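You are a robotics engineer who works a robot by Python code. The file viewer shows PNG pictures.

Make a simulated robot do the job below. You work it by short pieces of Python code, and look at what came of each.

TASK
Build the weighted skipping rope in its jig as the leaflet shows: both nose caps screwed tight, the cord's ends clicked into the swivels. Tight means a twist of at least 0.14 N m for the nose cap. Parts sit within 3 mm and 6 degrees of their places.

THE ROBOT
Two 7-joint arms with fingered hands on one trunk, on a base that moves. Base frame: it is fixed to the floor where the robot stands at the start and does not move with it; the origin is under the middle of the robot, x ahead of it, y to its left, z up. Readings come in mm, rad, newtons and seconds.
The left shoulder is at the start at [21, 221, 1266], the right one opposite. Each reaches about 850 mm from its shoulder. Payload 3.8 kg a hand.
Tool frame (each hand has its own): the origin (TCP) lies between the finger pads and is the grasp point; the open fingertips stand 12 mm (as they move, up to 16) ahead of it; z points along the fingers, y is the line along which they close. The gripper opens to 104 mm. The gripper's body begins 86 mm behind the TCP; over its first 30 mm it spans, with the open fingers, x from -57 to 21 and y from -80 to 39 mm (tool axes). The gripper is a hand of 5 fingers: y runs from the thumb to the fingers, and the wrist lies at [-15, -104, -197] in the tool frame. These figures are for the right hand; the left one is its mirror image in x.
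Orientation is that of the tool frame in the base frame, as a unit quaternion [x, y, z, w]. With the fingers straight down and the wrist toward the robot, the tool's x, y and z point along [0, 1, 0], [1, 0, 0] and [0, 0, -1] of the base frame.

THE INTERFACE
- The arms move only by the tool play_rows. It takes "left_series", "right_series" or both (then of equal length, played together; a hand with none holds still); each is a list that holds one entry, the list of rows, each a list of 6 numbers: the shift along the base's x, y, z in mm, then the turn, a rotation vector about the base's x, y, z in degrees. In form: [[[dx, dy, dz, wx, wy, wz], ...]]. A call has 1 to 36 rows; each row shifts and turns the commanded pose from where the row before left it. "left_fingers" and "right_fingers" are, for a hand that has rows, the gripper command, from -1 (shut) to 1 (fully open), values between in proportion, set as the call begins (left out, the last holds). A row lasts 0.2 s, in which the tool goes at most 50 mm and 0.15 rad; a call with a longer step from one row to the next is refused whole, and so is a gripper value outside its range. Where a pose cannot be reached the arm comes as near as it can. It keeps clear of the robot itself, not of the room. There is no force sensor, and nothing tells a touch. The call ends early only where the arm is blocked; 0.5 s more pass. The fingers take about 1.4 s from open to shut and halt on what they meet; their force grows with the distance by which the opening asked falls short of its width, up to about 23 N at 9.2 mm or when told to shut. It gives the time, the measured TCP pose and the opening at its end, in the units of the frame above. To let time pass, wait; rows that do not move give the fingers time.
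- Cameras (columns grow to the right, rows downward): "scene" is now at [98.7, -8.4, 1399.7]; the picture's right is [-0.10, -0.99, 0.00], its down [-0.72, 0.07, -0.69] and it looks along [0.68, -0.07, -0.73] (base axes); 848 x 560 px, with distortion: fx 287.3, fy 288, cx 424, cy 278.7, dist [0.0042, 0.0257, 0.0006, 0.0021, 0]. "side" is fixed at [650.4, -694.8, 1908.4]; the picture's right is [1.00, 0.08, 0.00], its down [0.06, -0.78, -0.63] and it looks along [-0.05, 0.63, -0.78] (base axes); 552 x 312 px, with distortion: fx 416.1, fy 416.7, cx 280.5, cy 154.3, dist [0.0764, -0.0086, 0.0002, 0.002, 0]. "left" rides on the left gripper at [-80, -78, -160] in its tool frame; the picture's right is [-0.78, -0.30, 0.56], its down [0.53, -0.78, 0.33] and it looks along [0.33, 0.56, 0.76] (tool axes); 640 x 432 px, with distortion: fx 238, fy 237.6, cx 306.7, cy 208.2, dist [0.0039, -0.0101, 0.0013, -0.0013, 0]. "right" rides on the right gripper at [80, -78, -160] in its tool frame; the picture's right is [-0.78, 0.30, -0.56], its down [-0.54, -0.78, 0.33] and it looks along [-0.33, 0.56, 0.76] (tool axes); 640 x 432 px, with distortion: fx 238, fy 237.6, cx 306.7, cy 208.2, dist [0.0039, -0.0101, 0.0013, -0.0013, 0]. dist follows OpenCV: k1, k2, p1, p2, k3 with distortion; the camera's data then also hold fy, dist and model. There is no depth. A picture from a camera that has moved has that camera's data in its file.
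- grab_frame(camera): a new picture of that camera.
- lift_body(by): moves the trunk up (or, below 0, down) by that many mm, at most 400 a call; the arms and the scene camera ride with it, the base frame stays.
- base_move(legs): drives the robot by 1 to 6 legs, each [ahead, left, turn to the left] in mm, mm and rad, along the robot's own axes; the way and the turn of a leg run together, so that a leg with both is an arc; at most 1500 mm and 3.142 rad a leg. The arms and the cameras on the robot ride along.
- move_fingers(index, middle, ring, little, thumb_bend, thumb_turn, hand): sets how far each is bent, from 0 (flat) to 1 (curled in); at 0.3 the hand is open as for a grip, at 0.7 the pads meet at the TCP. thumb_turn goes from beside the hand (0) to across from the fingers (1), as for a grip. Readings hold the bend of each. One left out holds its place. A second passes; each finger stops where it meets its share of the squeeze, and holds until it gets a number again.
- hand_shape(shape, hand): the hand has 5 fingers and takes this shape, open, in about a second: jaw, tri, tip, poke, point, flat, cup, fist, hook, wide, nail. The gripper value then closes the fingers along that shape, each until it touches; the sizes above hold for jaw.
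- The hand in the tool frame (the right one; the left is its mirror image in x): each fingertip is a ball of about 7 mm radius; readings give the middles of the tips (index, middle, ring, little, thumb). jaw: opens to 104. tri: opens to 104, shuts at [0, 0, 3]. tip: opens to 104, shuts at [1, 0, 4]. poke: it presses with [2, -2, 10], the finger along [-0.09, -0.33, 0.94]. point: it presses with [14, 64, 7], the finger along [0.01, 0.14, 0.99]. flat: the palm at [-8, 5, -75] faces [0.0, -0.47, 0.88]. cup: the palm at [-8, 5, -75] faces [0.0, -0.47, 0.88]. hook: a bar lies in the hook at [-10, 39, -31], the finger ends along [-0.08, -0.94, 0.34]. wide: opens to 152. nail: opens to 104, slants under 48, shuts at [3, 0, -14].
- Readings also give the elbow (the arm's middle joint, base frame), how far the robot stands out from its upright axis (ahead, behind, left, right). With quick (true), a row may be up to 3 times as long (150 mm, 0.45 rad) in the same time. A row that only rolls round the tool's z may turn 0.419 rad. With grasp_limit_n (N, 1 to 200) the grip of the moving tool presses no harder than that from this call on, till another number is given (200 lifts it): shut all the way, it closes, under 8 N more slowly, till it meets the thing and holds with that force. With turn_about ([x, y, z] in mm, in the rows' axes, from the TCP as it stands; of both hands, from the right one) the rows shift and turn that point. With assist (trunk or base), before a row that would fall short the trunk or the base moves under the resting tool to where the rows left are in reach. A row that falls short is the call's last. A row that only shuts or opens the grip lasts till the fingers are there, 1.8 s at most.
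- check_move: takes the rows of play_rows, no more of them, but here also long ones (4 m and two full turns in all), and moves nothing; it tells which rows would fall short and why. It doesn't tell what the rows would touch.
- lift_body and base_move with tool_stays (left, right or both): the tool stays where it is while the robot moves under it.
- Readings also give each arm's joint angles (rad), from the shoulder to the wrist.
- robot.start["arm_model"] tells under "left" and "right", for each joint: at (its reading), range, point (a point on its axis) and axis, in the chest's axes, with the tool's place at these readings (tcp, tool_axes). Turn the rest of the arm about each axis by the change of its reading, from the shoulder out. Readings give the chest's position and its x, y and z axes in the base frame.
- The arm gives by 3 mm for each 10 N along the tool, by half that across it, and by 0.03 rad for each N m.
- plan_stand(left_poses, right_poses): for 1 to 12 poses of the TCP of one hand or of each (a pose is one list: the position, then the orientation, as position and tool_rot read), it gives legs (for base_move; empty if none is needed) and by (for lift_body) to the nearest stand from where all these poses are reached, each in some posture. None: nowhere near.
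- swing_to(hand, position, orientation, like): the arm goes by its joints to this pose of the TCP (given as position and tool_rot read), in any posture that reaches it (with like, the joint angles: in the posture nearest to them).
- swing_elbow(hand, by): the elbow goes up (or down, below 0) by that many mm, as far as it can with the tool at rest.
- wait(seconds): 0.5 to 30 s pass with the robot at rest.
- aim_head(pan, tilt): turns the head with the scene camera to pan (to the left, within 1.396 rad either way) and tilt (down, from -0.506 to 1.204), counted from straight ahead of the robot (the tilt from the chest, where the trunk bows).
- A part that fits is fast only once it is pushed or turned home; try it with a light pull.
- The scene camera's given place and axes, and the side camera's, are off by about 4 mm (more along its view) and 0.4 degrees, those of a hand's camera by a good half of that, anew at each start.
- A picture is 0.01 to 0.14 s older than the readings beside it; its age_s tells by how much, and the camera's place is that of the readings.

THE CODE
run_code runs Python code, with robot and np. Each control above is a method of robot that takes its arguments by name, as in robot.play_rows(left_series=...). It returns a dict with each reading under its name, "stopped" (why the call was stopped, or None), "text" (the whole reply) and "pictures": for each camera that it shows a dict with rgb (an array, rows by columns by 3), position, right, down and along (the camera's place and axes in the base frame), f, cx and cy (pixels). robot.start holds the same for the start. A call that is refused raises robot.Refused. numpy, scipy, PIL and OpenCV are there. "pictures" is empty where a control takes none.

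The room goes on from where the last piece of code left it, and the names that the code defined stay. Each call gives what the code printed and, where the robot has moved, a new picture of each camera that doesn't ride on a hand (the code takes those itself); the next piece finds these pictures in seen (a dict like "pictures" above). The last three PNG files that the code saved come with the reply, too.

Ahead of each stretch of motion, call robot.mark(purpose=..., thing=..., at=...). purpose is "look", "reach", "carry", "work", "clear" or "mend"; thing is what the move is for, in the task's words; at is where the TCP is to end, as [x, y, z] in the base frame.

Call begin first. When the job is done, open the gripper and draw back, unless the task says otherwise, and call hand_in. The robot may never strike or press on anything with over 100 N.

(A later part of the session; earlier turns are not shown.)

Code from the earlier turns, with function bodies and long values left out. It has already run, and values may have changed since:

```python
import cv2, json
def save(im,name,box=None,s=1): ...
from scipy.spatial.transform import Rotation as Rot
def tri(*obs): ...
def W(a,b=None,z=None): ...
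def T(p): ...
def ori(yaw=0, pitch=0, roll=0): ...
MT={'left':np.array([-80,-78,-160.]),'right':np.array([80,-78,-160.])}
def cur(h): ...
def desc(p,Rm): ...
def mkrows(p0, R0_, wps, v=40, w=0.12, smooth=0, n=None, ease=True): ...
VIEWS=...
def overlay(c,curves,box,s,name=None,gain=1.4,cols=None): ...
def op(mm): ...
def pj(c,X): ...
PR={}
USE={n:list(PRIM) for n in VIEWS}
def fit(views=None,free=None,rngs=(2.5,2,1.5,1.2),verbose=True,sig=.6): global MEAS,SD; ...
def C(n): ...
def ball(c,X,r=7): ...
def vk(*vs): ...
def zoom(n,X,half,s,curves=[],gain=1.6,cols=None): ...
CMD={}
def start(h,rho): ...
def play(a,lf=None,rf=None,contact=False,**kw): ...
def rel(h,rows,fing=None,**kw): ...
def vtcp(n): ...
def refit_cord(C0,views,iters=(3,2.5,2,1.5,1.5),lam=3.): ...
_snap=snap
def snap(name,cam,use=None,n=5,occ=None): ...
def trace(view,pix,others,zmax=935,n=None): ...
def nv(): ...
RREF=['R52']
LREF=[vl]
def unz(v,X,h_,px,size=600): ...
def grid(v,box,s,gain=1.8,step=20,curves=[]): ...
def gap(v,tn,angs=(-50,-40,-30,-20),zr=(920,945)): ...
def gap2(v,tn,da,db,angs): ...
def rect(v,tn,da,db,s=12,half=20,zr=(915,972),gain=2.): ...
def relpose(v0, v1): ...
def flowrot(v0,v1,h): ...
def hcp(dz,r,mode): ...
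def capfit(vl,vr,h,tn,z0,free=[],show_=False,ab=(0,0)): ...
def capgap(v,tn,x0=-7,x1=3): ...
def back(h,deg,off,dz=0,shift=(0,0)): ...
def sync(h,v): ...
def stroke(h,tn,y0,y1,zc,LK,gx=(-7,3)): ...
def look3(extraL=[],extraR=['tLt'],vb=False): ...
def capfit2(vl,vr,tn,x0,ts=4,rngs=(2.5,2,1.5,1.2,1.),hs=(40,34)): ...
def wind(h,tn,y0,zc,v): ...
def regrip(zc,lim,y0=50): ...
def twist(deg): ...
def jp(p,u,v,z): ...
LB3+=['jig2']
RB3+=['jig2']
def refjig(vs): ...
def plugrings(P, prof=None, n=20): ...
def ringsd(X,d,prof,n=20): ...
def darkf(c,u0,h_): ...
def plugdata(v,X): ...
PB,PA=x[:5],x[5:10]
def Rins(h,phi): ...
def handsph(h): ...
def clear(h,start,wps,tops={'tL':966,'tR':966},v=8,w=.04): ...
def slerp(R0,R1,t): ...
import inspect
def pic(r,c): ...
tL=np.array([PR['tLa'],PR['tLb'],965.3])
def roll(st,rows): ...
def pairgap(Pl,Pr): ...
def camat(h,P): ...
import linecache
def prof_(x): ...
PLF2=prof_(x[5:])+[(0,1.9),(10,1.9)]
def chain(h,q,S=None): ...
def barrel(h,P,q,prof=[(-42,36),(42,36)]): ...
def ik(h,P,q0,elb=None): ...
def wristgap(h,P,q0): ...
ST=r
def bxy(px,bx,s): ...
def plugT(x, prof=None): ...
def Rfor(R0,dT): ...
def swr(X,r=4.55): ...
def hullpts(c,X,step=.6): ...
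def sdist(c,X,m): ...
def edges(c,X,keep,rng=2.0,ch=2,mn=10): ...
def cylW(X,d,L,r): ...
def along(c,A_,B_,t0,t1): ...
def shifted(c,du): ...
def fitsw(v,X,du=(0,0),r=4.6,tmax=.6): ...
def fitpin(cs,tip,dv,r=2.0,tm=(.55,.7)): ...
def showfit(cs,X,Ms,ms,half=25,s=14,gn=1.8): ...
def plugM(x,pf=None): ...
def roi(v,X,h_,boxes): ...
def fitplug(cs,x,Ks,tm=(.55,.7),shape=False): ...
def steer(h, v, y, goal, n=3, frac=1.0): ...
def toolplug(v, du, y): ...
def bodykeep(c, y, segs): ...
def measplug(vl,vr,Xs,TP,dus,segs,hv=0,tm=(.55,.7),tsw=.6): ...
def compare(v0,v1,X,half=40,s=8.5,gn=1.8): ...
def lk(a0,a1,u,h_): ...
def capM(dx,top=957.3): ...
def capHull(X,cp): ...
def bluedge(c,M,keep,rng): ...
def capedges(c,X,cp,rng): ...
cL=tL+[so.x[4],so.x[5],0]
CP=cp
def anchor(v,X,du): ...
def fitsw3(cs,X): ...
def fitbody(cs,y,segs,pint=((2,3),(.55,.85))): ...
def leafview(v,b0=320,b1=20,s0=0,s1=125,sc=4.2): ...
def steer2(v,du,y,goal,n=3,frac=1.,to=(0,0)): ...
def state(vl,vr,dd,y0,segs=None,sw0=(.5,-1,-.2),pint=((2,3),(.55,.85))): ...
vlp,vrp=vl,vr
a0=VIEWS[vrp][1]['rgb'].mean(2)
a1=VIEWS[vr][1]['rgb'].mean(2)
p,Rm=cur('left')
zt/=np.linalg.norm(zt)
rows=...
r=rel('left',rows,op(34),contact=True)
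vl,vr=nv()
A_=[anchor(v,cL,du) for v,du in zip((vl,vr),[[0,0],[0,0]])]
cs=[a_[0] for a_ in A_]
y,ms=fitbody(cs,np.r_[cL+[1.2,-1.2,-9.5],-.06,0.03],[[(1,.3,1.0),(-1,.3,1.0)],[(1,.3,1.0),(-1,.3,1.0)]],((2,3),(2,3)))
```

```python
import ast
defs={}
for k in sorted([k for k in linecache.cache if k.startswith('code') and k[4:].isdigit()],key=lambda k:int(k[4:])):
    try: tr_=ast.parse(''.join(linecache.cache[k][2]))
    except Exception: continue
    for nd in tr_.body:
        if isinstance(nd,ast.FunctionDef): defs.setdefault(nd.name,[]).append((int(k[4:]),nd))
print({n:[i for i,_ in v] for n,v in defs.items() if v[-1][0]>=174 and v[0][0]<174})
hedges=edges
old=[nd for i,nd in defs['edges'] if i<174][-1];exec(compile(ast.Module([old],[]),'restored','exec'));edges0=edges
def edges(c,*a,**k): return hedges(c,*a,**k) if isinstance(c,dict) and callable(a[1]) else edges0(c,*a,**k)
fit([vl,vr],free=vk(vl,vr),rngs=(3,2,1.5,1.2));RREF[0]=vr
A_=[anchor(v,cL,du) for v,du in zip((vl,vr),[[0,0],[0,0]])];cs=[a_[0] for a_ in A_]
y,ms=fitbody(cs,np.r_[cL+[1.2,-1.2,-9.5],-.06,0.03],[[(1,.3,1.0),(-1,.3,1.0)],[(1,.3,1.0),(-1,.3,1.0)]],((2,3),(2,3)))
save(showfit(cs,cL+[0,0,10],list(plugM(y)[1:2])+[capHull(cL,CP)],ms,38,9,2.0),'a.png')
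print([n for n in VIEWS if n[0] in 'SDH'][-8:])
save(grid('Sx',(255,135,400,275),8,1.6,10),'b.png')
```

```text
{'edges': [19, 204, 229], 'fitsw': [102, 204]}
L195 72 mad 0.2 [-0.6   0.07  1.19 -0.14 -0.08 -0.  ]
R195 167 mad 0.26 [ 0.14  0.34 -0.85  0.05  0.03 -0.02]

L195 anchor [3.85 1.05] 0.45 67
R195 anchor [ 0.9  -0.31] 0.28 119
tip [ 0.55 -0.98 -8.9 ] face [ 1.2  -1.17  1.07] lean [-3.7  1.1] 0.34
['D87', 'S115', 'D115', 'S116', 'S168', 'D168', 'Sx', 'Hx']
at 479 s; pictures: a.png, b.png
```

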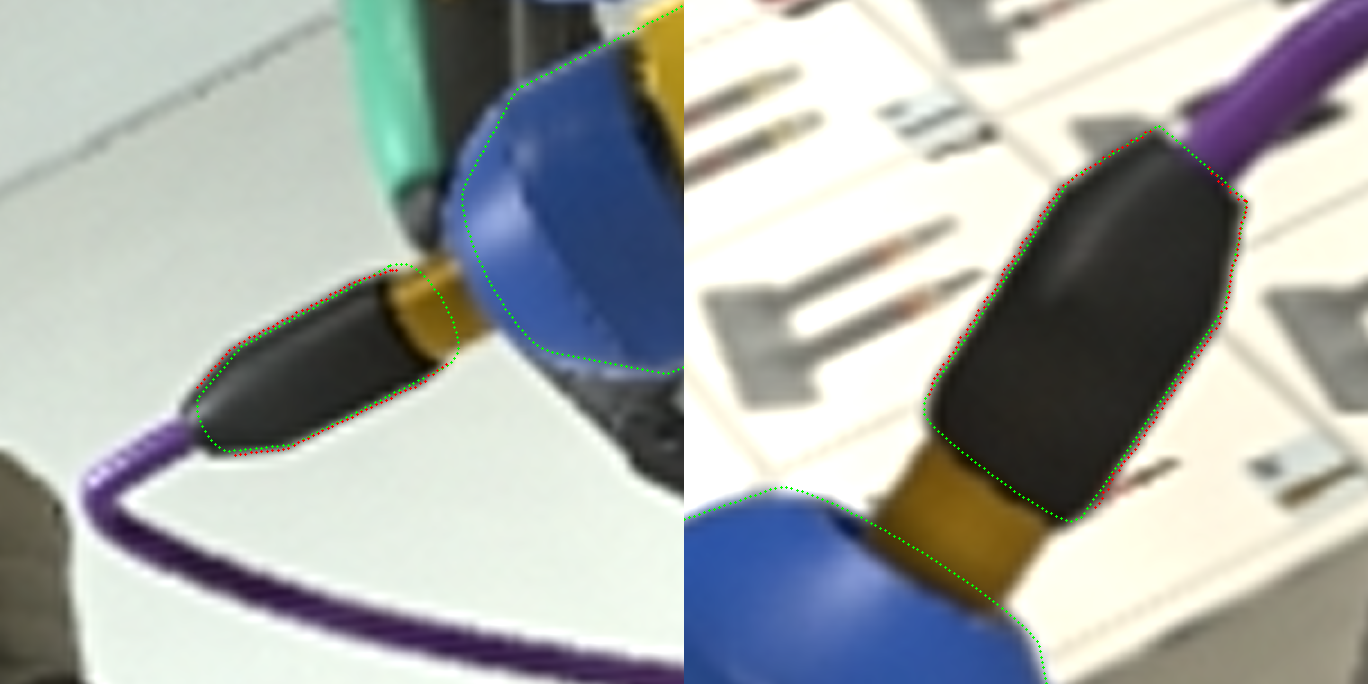

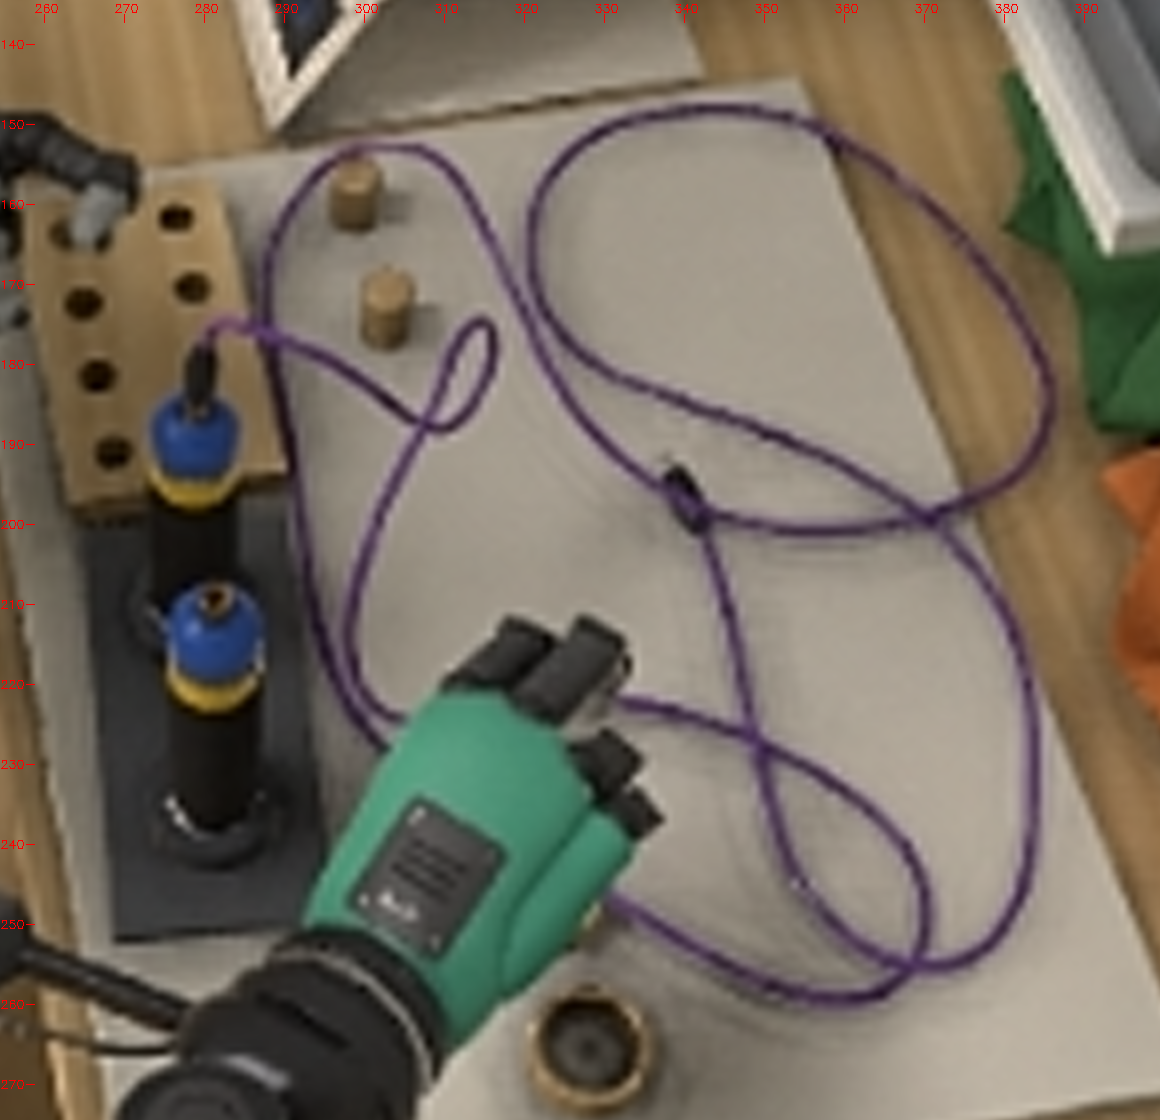

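```python
for v in('Sx','Hx'): USE[v]=['mat','rack','hoL','hoR','pgL','pgR','jig2']
fit(['Sx','Hx'],free=vk('Sx','Hx'),rngs=(2.5,2,1.5))
hp=lambda L:(np.array(L,float)+.5)/2-.5
c1=trace(vl,hp([(688,521),(672,529),(666,540),(690,556),(760,574),(850,587),(920,615),(960,660),(950,703),(915,711),(870,680),(850,620),(848,560),(853,510),(863,482)]),[vr,'Sx','Hx'],zmax=1030)
c2=trace(vr,hp([(440,315),(410,380),(390,440),(386,490),(400,522),(450,523),(490,540),(530,555),(552,568)]),[vl,'Sx','Hx'],zmax=1000)
print(c1[::6].round(0));print(c2[::4].round(0))
save(np.hstack([overlay(C('Hx'),[W(c1),W(c2)],(360,270,480,370),6,None,1.8,[(0,255,0),(255,0,0)]),overlay(C('Sx'),[W(c1),W(c2)],(270,160,360,235),8,None,1.6,[(0,255,0),(255,0,0)])]),'a.png')
save(overlay(C(vr),[W(c1),W(c2)],(140,0,330,360),3,None,2,[(0,255,0),(255,0,0)]),'b.png')
```

```text
Sx 234 mad 0.19 [-0.05 -0.03  0.03  0.06 -0.02 -0.  ]
Hx 200 mad 0.2 [-0.18  0.15  0.06 -0.01  0.04  0.04]

[[ 564. -206.  993.]
 [ 575. -216. 1012.]
 [ 594. -221. 1004.]
 [ 607. -223.  991.]
 [ 617. -223.  978.]
 [ 626. -222.  963.]
 [ 634. -220.  949.]
 [ 642. -217.  937.]
 [ 647. -209.  926.]
 [ 657. -202.  920.]
 [ 663. -191.  919.]
 [ 670. -182.  928.]
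 [ 671. -182.  942.]
 [ 665. -186.  952.]
 [ 655. -194.  956.]
 [ 647. -206.  955.]
 [ 639. -220.  950.]
 [ 628. -232.  944.]
 [ 617. -243.  935.]
 [ 608. -255.  923.]]
[[ 621. -240.  938.]
 [ 614. -249.  932.]
 [ 609. -256.  924.]
 [ 604. -263.  917.]
 [ 600. -271.  910.]
 [ 597. -278.  904.]
 [ 600. -280.  893.]
 [ 604. -282.  883.]
 [ 613. -284.  869.]
 [ 626. -285.  857.]
 [ 645. -284.  850.]
 [ 672. -278.  841.]
 [ 704. -275.  826.]
 [ 727. -280.  819.]
 [ 745. -290.  816.]
 [ 749. -306.  818.]]
at 479 s; pictures: a.png, b.png
```

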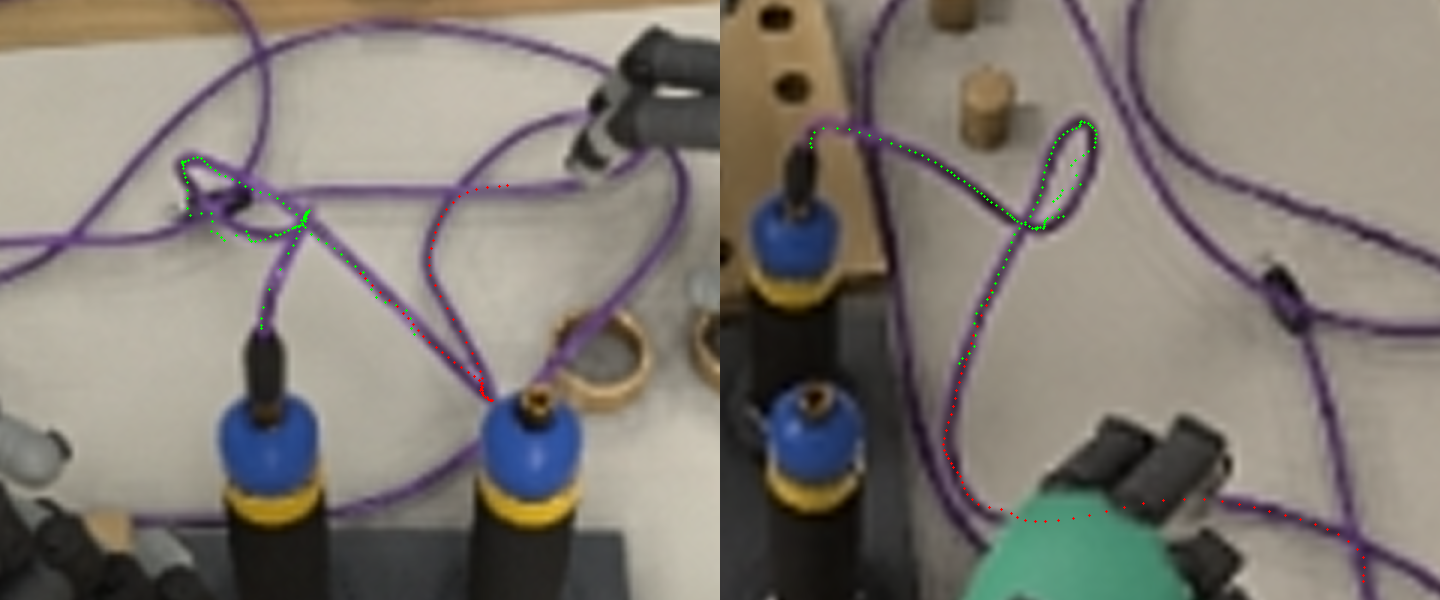

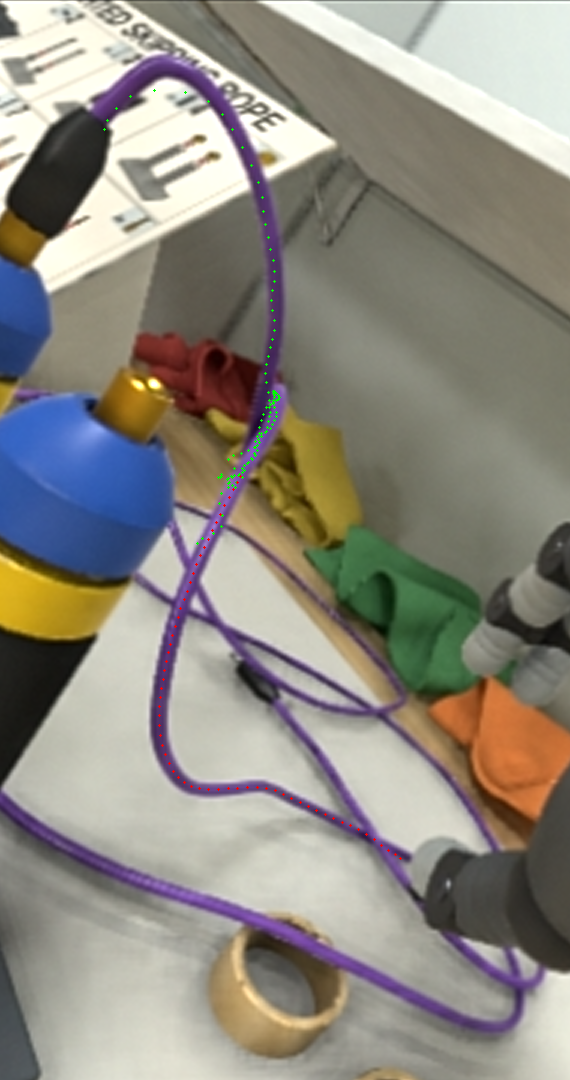

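```python
AIR=np.vstack([c1,c2])
def handparts(h,P,q=None):
    s=1 if h=='right' else -1;S=[]
    ax=np.array([0,.602,.798]);w_=np.array([-15.*s,-104.4,-197.2])
    for t,r_ in((30,29),(42,33),(55,33),(70,30),(85,28),(100,26)): S.append((w_+ax*t,r_,'root'))
    cb=np.array([85.*s,-86,-171]);S.append((cb,23,'cam'))
    for u in np.linspace(.3,.9,7): S.append(((w_+ax*58)*(1-u)+cb*u,8,'bracket'))
    for x in(8,-15,-40): S+=[(np.array([x*s,-25,-108]),22,'palm'),(np.array([x*s,5,-88]),19,'palm'),(np.array([x*s,30,-72]),15,'palm'),(np.array([x*s,28,-48]),12,'fing')]
    S+=[(np.array([0,-22,-78]),19,'thenar'),(np.array([0,-36,-64]),17,'thenar'),(np.array([2*s,-46,-48]),11,'thumb'),(np.array([2*s,-42,-32]),10,'thumb'),(np.array([2*s,-38,-17]),10,'thumb'),(np.array([-42*s,0,-58]),15,'little'),(np.array([-25*s,0,-52]),15,'ring')]
    out=[(P[0]+P[1]@c_,r_,n) for c_,r_,n in S]
    if q is not None:
        q=ik(h,P,np.array(q));pts,axs,p,Rm=chain(h,q);c_=P[0]+P[1]@w_;fa=(pts[3]-pts[5])/np.linalg.norm(pts[3]-pts[5])
        out+=[(c_+axs[5]*t,27,'barrel') for t in(-20,0,20)]+[(c_+fa*t,21,'fore') for t in range(30,250,20)]
    return out
def drawparts(v,parts,box,s,gn=2):
    c=C(v);return overlay(c,[ball(c,X,r_) for X,r_,n in parts],box,s,None,gn)
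save(np.hstack([drawparts('R179',handparts('left',vtcp('L179')),(90,0,250,230),4),drawparts('Hx',handparts('right',vtcp(vr),ST['right_joint angles']),(450,265,630,395),5)[:920].tolist() and cv2.copyMakeBorder(drawparts('Hx',handparts('right',vtcp(vr),ST['right_joint angles']),(450,265,620,395),4.5),0,920-585,0,0,0)]),'a.png')
XA=np.array([747,-180,815.])
save(np.hstack([zoom(v,W(XA),h_,230/h_,[W(q_) for q_ in plugrings(PA,PLF2)],2.2)[:459,:459] for v,h_ in((vr,22),('Sx',14),('Hx',16))]),'b.png')
save(np.hstack([zoom(v,W(XA),h_,230/h_,[W(q_) for q_ in plugrings(PA,PLF2)],2.2)[:459,:459] for v,h_ in(('L178',40),('R178',22),('R186',22))]),'c.png')
```

```text
at 479 s; pictures: a.png, b.png, c.png
```

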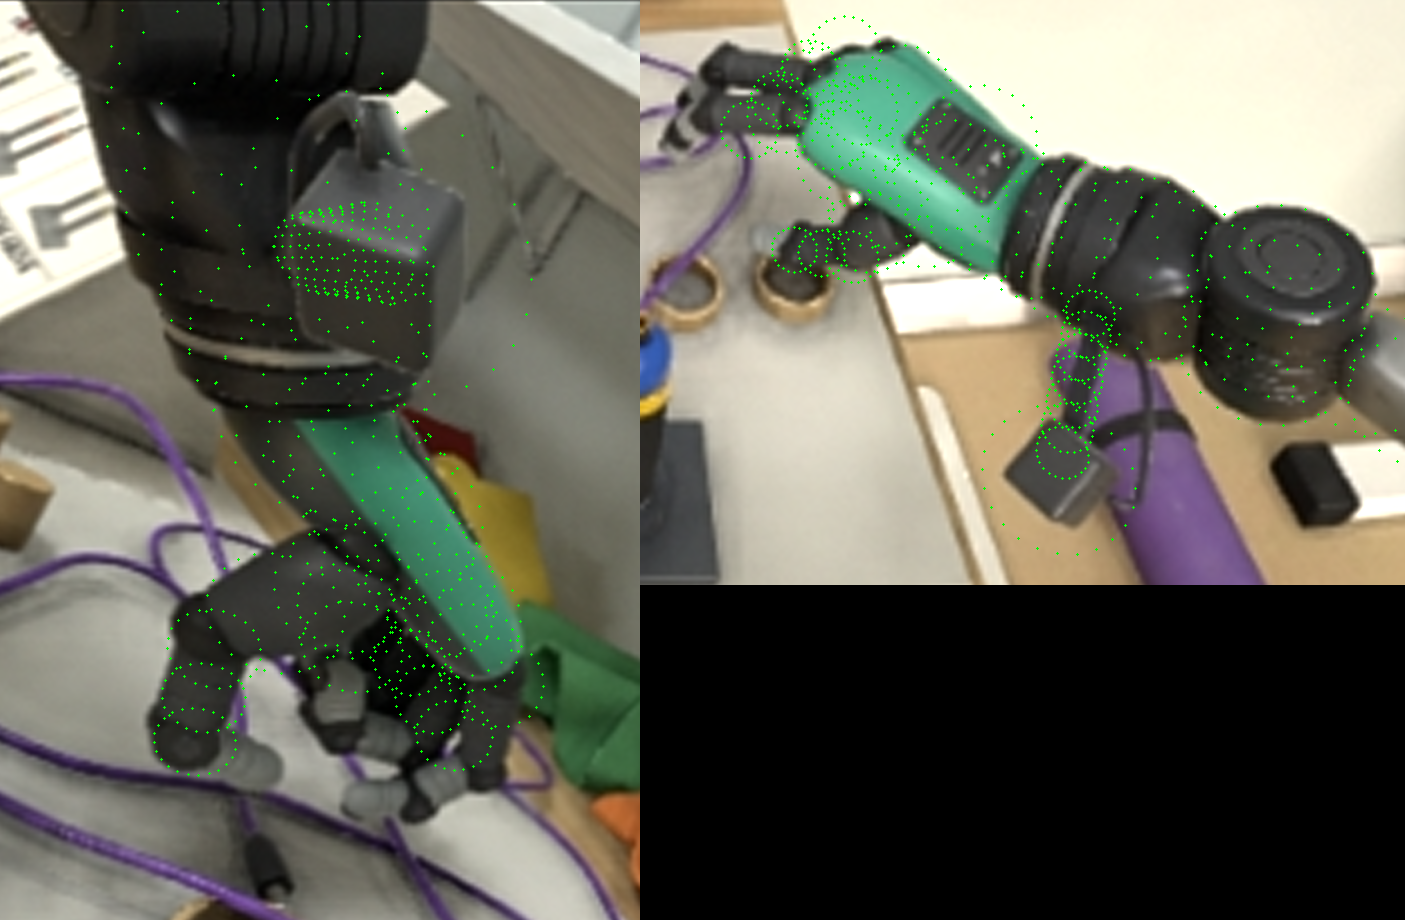

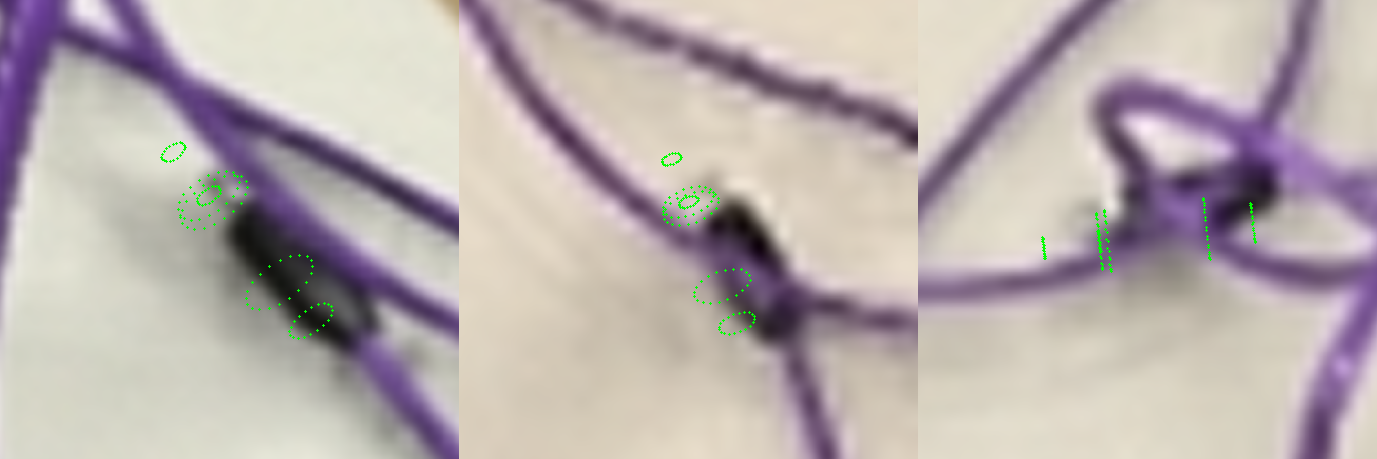

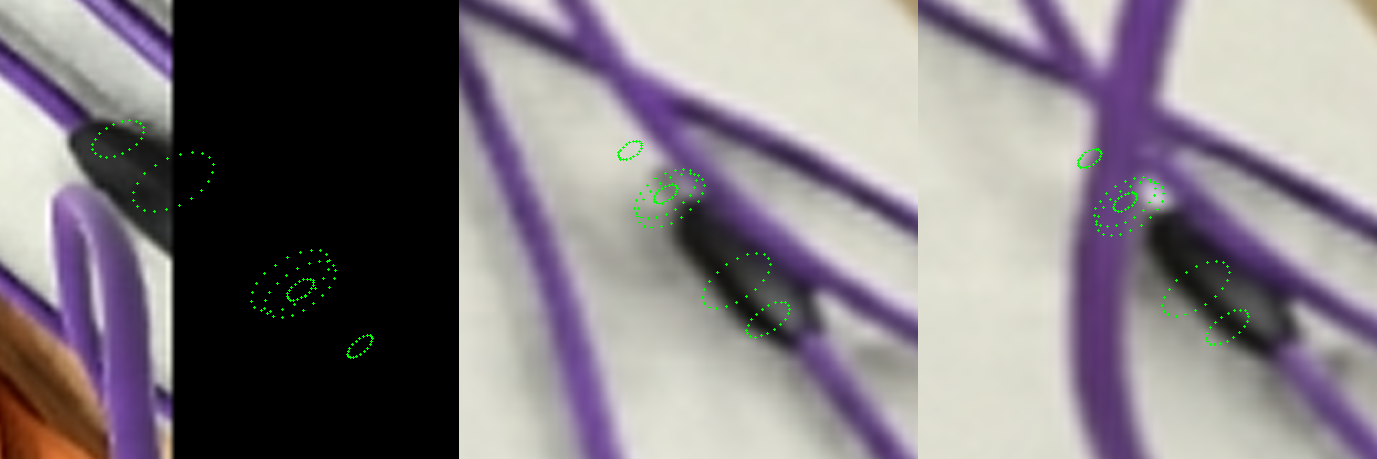

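```python
obs={'front':[(vr,22,(252,228)),('Sx',14,(269,212)),('Hx',16,(212,208))],'tail':[(vr,22,(358,342)),('Sx',14,(321,335)),('Hx',16,(357,183))]}
PX={}
for k,o_ in obs.items():
    X,e=tri(*[(C(v),unz(v,XA,h_,px,460)) for v,h_,px in o_]);PX[k]=T(X);print(k,PX[k].round(1),e)
dA=PX['front']-PX['tail'];print(np.linalg.norm(dA),np.degrees(np.arctan2(dA[1],dA[0])))
sp=lambda L:(np.array(L,float)+.5)/8-.5+[255,135]
leg=trace('Sx',sp([(400,148),(460,185),(505,275),(545,360),(600,440),(660,485),(720,517),(800,531),(900,524),(980,497)]),[vr,'Hx','R178'],zmax=900)
lead=trace('Sx',sp([(706,535),(725,600),(742,680),(762,760),(780,840),(820,910),(880,955),(940,967),(995,935),(1028,860),(1036,760),(1020,650),(980,570)]),[vr,'Hx','R178'],zmax=835)
print(leg[::2].round(0));print(lead[::2].round(0))
Bst=trace('Sx',sp([(615,701),(690,715),(760,742),(850,790),(910,850),(926,920),(900,980),(840,999),(750,980),(680,945),(615,903)]),[vr,'Hx','R178'],zmax=840);print(Bst[::3].round(0))
```

```text
front [ 754.6 -175.6  813.6] [[0.5, -0.6], [0.1, 0.4], [-0.3, 0.2]]
tail [ 756.7 -202.7  814.4] [[0.5, -0.2], [0.1, 0.0], [-0.1, 0.4]]
27.248669692298716 94.36513419516409
[[ 678.  -39.  866.]
 [ 688.  -56.  870.]
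 [ 695.  -77.  871.]
 [ 700.  -97.  868.]
 [ 707. -114.  861.]
 [ 710. -133.  855.]
 [ 714. -150.  847.]
 [ 722. -165.  839.]
 [ 733. -178.  831.]
 [ 747. -189.  825.]
 [ 761. -201.  822.]
 [ 779. -207.  818.]
 [ 798. -211.  816.]
 [ 817. -213.  816.]
 [ 837. -211.  813.]
 [ 858. -206.  808.]]
[[ 759. -207.  811.]
 [ 758. -225.  813.]
 [ 756. -247.  813.]
 [ 753. -268.  814.]
 [ 751. -289.  814.]
 [ 750. -308.  813.]
 [ 749. -327.  813.]
 [ 750. -346.  814.]
 [ 754. -364.  816.]
 [ 764. -378.  815.]
 [ 779. -385.  812.]
 [ 796. -386.  811.]
 [ 814. -377.  810.]
 [ 827. -363.  810.]
 [ 837. -345.  810.]
 [ 845. -327.  811.]
 [ 852. -308.  811.]
 [ 856. -288.  811.]
 [ 859. -268.  811.]
 [ 857. -248.  811.]]
[[ 705. -275.  827.]
 [ 728. -282.  819.]
 [ 752. -294.  812.]
 [ 773. -310.  806.]
 [ 788. -332.  809.]
 [ 791. -360.  811.]
 [ 777. -385.  814.]
 [ 752. -394.  814.]
 [ 727. -387.  819.]
 [ 706. -373.  824.]
 [ 687. -357.  827.]]
at 479 s; pictures: none, as the robot has not moved
```

```python
def nailpose(h,X,yaw,roll_=0,pitch=0,zt=-13.5):
    Rm=ori(yaw,pitch,roll_);return (W(X)-Rm@np.array([2.8 if h=='right' else -2.8,0,zt]),Rm)
OB=W(np.vstack([AIR,np.linspace(cL+[1,-1,0],cL+[3,-2,28],6)]))
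def airgap(h,P,q):
    o_={}
    for X,r_,n in handparts(h,P,q):
        o_[n]=min(o_.get(n,1e9),np.linalg.norm(OB-X,axis=1).min()-r_-2.3)
    low=min(X[2]-r_ for X,r_,n in handparts(h,P) if n in('little','ring','fing'))-809
    return {k:round(v_) for k,v_ in sorted(o_.items(),key=lambda kv:kv[1])[:4]},round(low)
qr=ST['right_joint angles'];GA=np.array([755.2,-185.8,816.2])
print(T(ori(5,0,20)[:,2]).round(2))
for rl in(0,10,15,20,25,30):
    for pt in(0,-4): print(rl,pt,airgap('right',nailpose('right',GA,5,rl,pt),qr))
for X,yw in(((755,-260),0),((755,-290),0),((755,-320),0),((780,-250),0),((800,-250),0),((790,-260),15),((770,-260),30)):
    print(X,yw,airgap('right',nailpose('right',[*X,816],yw),qr))
```

```text
[-0.03  0.34 -0.94]
0 0 ({'root': -6, 'fore': 0, 'bracket': 8, 'barrel': 8}, 30)
0 -4 ({'root': 2, 'fore': 8, 'barrel': 15, 'bracket': 18}, 28)
10 0 ({'barrel': 0, 'root': 9, 'bracket': 9, 'fore': 22}, 22)
10 -4 ({'barrel': 15, 'root': 18, 'bracket': 21, 'fore': 28}, 20)
15 0 ({'barrel': 6, 'bracket': 12, 'root': 16, 'cam': 24}, 17)
15 -4 ({'barrel': 18, 'bracket': 23, 'root': 24, 'cam': 31}, 15)
20 0 ({'barrel': 15, 'bracket': 16, 'cam': 18, 'root': 25}, 13)
20 -4 ({'barrel': 25, 'cam': 26, 'bracket': 27, 'root': 31}, 11)
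25 0 ({'cam': 15, 'bracket': 22, 'barrel': 25, 'little': 33}, 8)
25 -4 ({'cam': 24, 'bracket': 31, 'barrel': 33, 'little': 34}, 6)
30 0 ({'cam': 16, 'bracket': 28, 'little': 30, 'barrel': 32}, 4)
30 -4 ({'cam': 25, 'little': 30, 'bracket': 37, 'palm': 37}, 2)
(755, -260) 0 ({'cam': -2, 'thumb': 4, 'bracket': 9, 'barrel': 19}, 30)
(755, -290) 0 ({'thumb': 1, 'cam': 1, 'ring': 16, 'bracket': 21}, 30)
(755, -320) 0 ({'cam': 15, 'thumb': 18, 'ring': 30, 'fing': 32}, 30)
(780, -250) 0 ({'cam': 15, 'thumb': 21, 'bracket': 27, 'barrel': 28}, 30)
(800, -250) 0 ({'thumb': 29, 'cam': 30, 'barrel': 40, 'bracket': 43}, 30)
(790, -260) 15 ({'cam': 8, 'thumb': 8, 'bracket': 30, 'thenar': 36}, 30)
(770, -260) 30 ({'thumb': -6, 'cam': 4, 'bracket': 26, 'thenar': 30}, 30)
at 479 s; pictures: none, as the robot has not moved
```

```python
tR=np.array([PR['tRa'],PR['tRb'],965.3])
pickA=nailpose('right',GA,5,12,-2);print('pick',desc(*pickA),airgap('right',pickA,qr))
RiA=Rins('right',47);tipA=np.array([23,-1.5,-12.]);hovA=(W(tR+[0,0,8])-RiA@tipA,RiA);print('hov',desc(*hovA),T(hovA[0]+RiA@MT['right']).round(0))
HAND=W(np.vstack([np.linspace([*cL[:2],820],[*cL[:2],945],14),np.linspace([*tR[:2],820],[*tR[:2],945],14)]))
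def gap_all(h,P,q=None,other=None):
    parts=handparts(h,P,q)+[(P[0]+P[1]@np.array([0,y_,z_]),11,'tip') for y_,z_ in((25,-12),(45,-14),(55,-30),(-25,-14))];g_={}
    for X,r_,n in parts:
        g_['air']=min(g_.get('air',1e9),np.linalg.norm(OB-X,axis=1).min()-r_-2.3);g_['handle']=min(g_.get('handle',1e9),np.linalg.norm(HAND-X,axis=1).min()-r_-16,np.linalg.norm(W(tR-[0,0,4])-X)-r_-6)
        if other is not None: g_['other']=min(g_.get('other',1e9),min(np.linalg.norm(X-Y)-r_-r2 for Y,r2,_ in other))
    return {k:round(v_) for k,v_ in g_.items()}
oth=handparts('right',hovA)+[(hovA[0]+RiA@np.array([0,y_,z_]),11,'tip') for y_,z_ in((15,-12),(35,-14),(48,-30))]
P0=vtcp(vl);print('now',gap_all('left',P0,None,oth));res=[]
rng_=np.random.default_rng(0)
for i in range(6000):
    be=np.radians(rng_.uniform(-65,-35));di=rng_.uniform(190,270);cam=np.array([tR[0]-di*np.cos(be),tR[1]-di*np.sin(be),rng_.uniform(945,990)])
    rv=rng_.normal(size=3);rv*=rng_.uniform(0,70)/np.linalg.norm(rv);Rm=Rot.from_rotvec(np.radians(rv)).as_matrix()@P0[1];P=(W(cam)-Rm@MT['left'],Rm)
    u=pj(camat('left',P),W(np.array([tR+[0,0,35],tR-[0,0,35]])))
    if not(np.all((u[:,0]>345)&(u[:,0]<600)&(u[:,1]>30)&(u[:,1]<400)) or np.all((u[:,0]>200)&(u[:,0]<600)&(u[:,1]>30)&(u[:,1]<145))): continue
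    g_=gap_all('left',P,None,oth)
    if min(g_.values())>40: res.append((np.linalg.norm(rv)+.15*np.linalg.norm(P[0]-P0[0])+1.0*(np.degrees(be)+65)*-1+.3*(di-190),P,round(np.degrees(be)),round(di),round(np.linalg.norm(rv)),u.round(0).tolist(),g_))
res.sort(key=lambda x:x[0])
for x_ in res[:10]: print(round(x_[0]),desc(*x_[1]),*x_[2:])
```

```text
pick [ 754.7 -185.8  802.4    5.    -2.    12. ] ({'barrel': 9, 'bracket': 15, 'root': 16, 'fore': 29}, 19)
hov [ 556.5 -275.3  996.3  137.    -0.   -90. ] [ 504. -446.  916.]
now {'air': 53, 'handle': 50, 'other': 53}
14 [ 421.  -299.3 1051.2 -135.1    6.8   96.4] -36 233 3 [[462.0, 368.0], [579.0, 348.0]] {'air': 133, 'handle': 126, 'other': 42}
15 [ 418.5 -294.1 1050.  -137.2    6.2   94.1] -39 239 0 [[458.0, 370.0], [571.0, 348.0]] {'air': 132, 'handle': 128, 'other': 46}
15 [ 434.4 -289.7 1071.2 -137.     6.1   94.3] -42 229 0 [[477.0, 342.0], [598.0, 314.0]] {'air': 125, 'handle': 130, 'other': 43}
15 [ 420.  -295.1 1058.9 -138.3    6.2   94.6] -40 234 1 [[472.0, 370.0], [592.0, 347.0]] {'air': 134, 'handle': 131, 'other': 45}
16 [ 423.6 -296.2 1062.2 -135.1    9.6   96.5] -36 234 5 [[470.0, 365.0], [594.0, 349.0]] {'air': 133, 'handle': 130, 'other': 44}
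16 [ 417.7 -293.  1050.8 -136.8    7.9   95. ] -38 240 2 [[458.0, 370.0], [572.0, 353.0]] {'air': 133, 'handle': 128, 'other': 47}
16 [ 419.9 -298.6 1050.3 -135.1    4.6   94.3] -38 238 3 [[461.0, 365.0], [573.0, 340.0]] {'air': 134, 'handle': 128, 'other': 43}
16 [ 445.  -279.5 1059.3 -135.     8.8   96.6] -43 228 4 [[449.0, 324.0], [562.0, 301.0]] {'air': 108, 'handle': 117, 'other': 41}
17 [ 445.5 -283.  1073.4 -138.8    8.6   95.1] -45 223 3 [[470.0, 332.0], [596.0, 307.0]] {'air': 113, 'handle': 124, 'other': 42}
17 [ 439.9 -282.7 1073.5 -137.8    6.2   93.8] -45 230 1 [[473.0, 330.0], [591.0, 300.0]] {'air': 119, 'handle': 130, 'other': 46}
at 479 s; pictures: none, as the robot has not moved
```

```python
LO=(W(445,-222,1052),CMD['left'][1]);c=camat('left',LO);print(T(c['position']).round(0),pj(c,W(np.array([tR+[0,0,35],tR,tR-[0,0,35],[755,-186,815]]))).round(0),gap_all('left',LO,None,oth))
sync('right',vr);str_=start('right',0);sync('left',vl);stl=start('left',0)
preA=nailpose('right',[757,-232,840],5,12,-2);RA=preA[1]
wr=[(W(715,-325,900),slerp(str_[1],RA,.55)),(W(752,-275,858),slerp(str_[1],RA,.93)),preA]
rowsR=mkrows(*str_,wr,v=24,w=.11,smooth=1);N=len(rowsR)
rowsL=mkrows(*stl,[(W(480,-180,1025),stl[1]),LO],n=N,smooth=1)
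print(N,robot.check_move(right_series=[rowsR])['text'][:200],robot.check_move(left_series=[rowsL])['text'][:100])
q_=np.array(qr)
for P,Pl in zip(roll(str_,rowsR),roll(stl,rowsL)):
    q_=ik('right',P,q_);print(desc(*P),airgap('right',P,q_)[0],gap_all('right',P,q_,handparts('left',Pl)),gap_all('left',Pl))
```

```text
[391. -64. 952.] [[  430.   282.]
 [  467.   269.]
 [  509.   255.]
 [-2109. -1075.]] {'air': 102, 'handle': 115, 'other': 77}
12 every row is in reach
right fingertips at the last pose, as now bent (base frame): [[818.0, -2.0, 824.0], [824.0, -19.0, 820.0], [800.0, -57.0, 876.0], [804.0, -70.0, 880.0], [764.0, -32.0, 825.0]] every row is in reach
left fingertips at the last pose, as now bent (base frame): [[463.0, -106.0, 1
[ 650.5 -342.2  925.    41.2   38.     1.7] {'thumb': 80, 'fing': 92, 'thenar': 101, 'palm': 106} {'air': 78, 'handle': 82, 'other': 205} {'air': 56, 'handle': 53}
[ 663.1 -338.8  920.2   35.9   33.9    4.6] {'thumb': 77, 'fing': 93, 'thenar': 96, 'palm': 104} {'air': 76, 'handle': 83, 'other': 190} {'air': 59, 'handle': 58}
[ 677.5 -335.   914.6   31.1   29.6    6.9] {'thumb': 75, 'thenar': 92, 'fing': 97, 'palm': 105} {'air': 75, 'handle': 85, 'other': 178} {'air': 63, 'handle': 65}
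[ 691.9 -331.1  909.    26.7   25.1    8.7] {'thumb': 75, 'thenar': 91, 'fing': 104, 'palm': 106} {'air': 75, 'handle': 73, 'other': 173} {'air': 68, 'handle': 73}
[ 705.9 -326.3  902.7   22.6   20.5   10.1] {'thumb': 72, 'thenar': 92, 'cam': 97, 'palm': 108} {'air': 72, 'handle': 66, 'other': 167} {'air': 75, 'handle': 81}
[ 718.6 -317.8  894.3   18.7   15.9   11.1] {'thumb': 66, 'cam': 76, 'thenar': 91, 'bracket': 97} {'air': 66, 'handle': 66, 'other': 156} {'air': 80, 'handle': 87}
[ 729.7 -305.2  883.3   15.    11.2   11.8] {'thumb': 55, 'cam': 56, 'bracket': 77, 'thenar': 88} {'air': 55, 'handle': 72, 'other': 147} {'air': 84, 'handle': 92}
[ 740.2 -291.   871.4   11.3    6.4   12.1] {'cam': 44, 'thumb': 44, 'bracket': 65, 'ring': 77} {'air': 44, 'handle': 87, 'other': 147} {'air': 86, 'handle': 95}
[ 748.8 -275.9  859.2    7.8    1.7   12.2] {'thumb': 35, 'cam': 45, 'bracket': 62, 'ring': 65} {'air': 35, 'handle': 91, 'other': 158} {'air': 90, 'handle': 100}
[ 753.4 -259.   846.3    6.5   -0.1   12.1] {'thumb': 27, 'cam': 44, 'little': 55, 'ring': 55} {'air': 27, 'handle': 83, 'other': 165} {'air': 94, 'handle': 105}
[ 755.3 -243.3  834.6    5.5   -1.4   12. ] {'thumb': 27, 'cam': 43, 'little': 47, 'ring': 50} {'air': 27, 'handle': 78, 'other': 174} {'air': 99, 'handle': 111}
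[ 756.5 -232.   826.2    5.    -2.    12. ] {'thumb': 32, 'cam': 35, 'little': 44, 'ring': 45} {'air': 32, 'handle': 74, 'other': 181} {'air': 102, 'handle': 115}
at 479 s; pictures: scene, side
```

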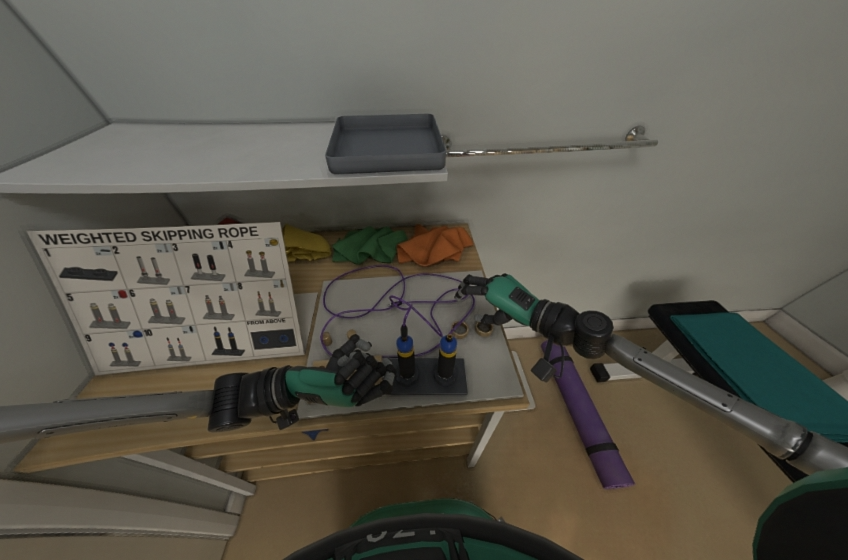

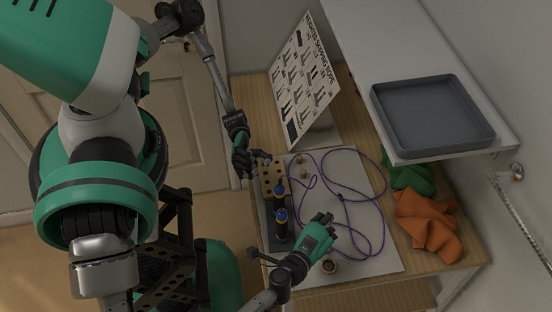

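```python
robot.mark(purpose='reach',thing="cord's end",at=pickA[0].round(1).tolist())
r=robot.hand_shape(shape='nail',hand='right')
r=play({'left':rowsL,'right':rowsR},rf=op(22),grasp_limit_n=5)
vl,vr=nv();snap(vl,'left',LB3);snap(vr,'right',RB3);snap('Sx','side',USE['Sx']);snap('Hx','scene',USE['Hx']);fit([vl,vr,'Sx','Hx'],free=vk(vl,vr,'Sx','Hx'),rngs=(3,2,1.5,1.2));LREF[0]=vl
p,Rm=vtcp(vr);tp=np.array(ST['right_fingertips'])@Rm.T+p
print(desc(p,Rm),ST['right_fingertips'],T(tp[[0,4]]).round(1))
PA=np.array([754.4,-175.8,814.3,94.5,0])
save(C(vr),'a.png',s=2);save(C(vl),'b.png',s=2)
save(np.hstack([zoom(vr,W(GA),40,8.75,cu,2.6) for cu in([],[W(q_) for q_ in plugrings(PA,PLF2)])]),'c.png')
```

```text
left 211 cam-tcp [ 446.1 -221.8 1052.  -137.4    6.5   94.3] read [ 444.1 -222.2 1050.7 -137.3    6.5   94.4] open 33.6 q [1.346, 1.121, -2.22, 2.356, -2.325, -0.613, 1.592] elbow [ 339.  273. 1212.]
right 212 cam-tcp [ 757.1 -232.4  825.1    4.8   -1.9   12.2] read [ 758.  -234.4  827.4    4.9   -1.9   12. ] open 22.1 q [0.6, 0.168, -0.651, 1.232, 0.332, -0.979, 0.552] elbow [ 374. -455. 1033.]
   err [ 1.1  0.2 -0. ] [ 0.1  0.2 -0.1]
   err [ 0.6 -0.4 -1.1] [ 0.2 -0.1 -0.2]
L196 21 mad 0.1 [ 0.04 -0.31  0.05 -0.14 -0.08  0.27]
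R196 37 mad 0.11 [ 0.27  0.19 -0.45 -0.02 -0.19 -0.08]
Sx 228 mad 0.16 [-0.03 -0.04  0.05  0.06 -0.02 -0.01]
Hx 250 mad 0.16 [-0.24  0.07  0.36 -0.03  0.04  0.07]

[ 757.1 -233.1  825.7    4.7   -1.8   12.1] [[3.3, 17.8, -13.9], [-8.5, -3.2, -47.5], [-25.1, -6.7, -54.8], [-36.3, -8.3, -61.6], [1.9, -19.0, -14.8]] [[ 775.2 -231.3  839.4]
 [ 738.7 -235.9  841.1]]
at 484 s; pictures: scene, side, a.png, b.png, c.png
```

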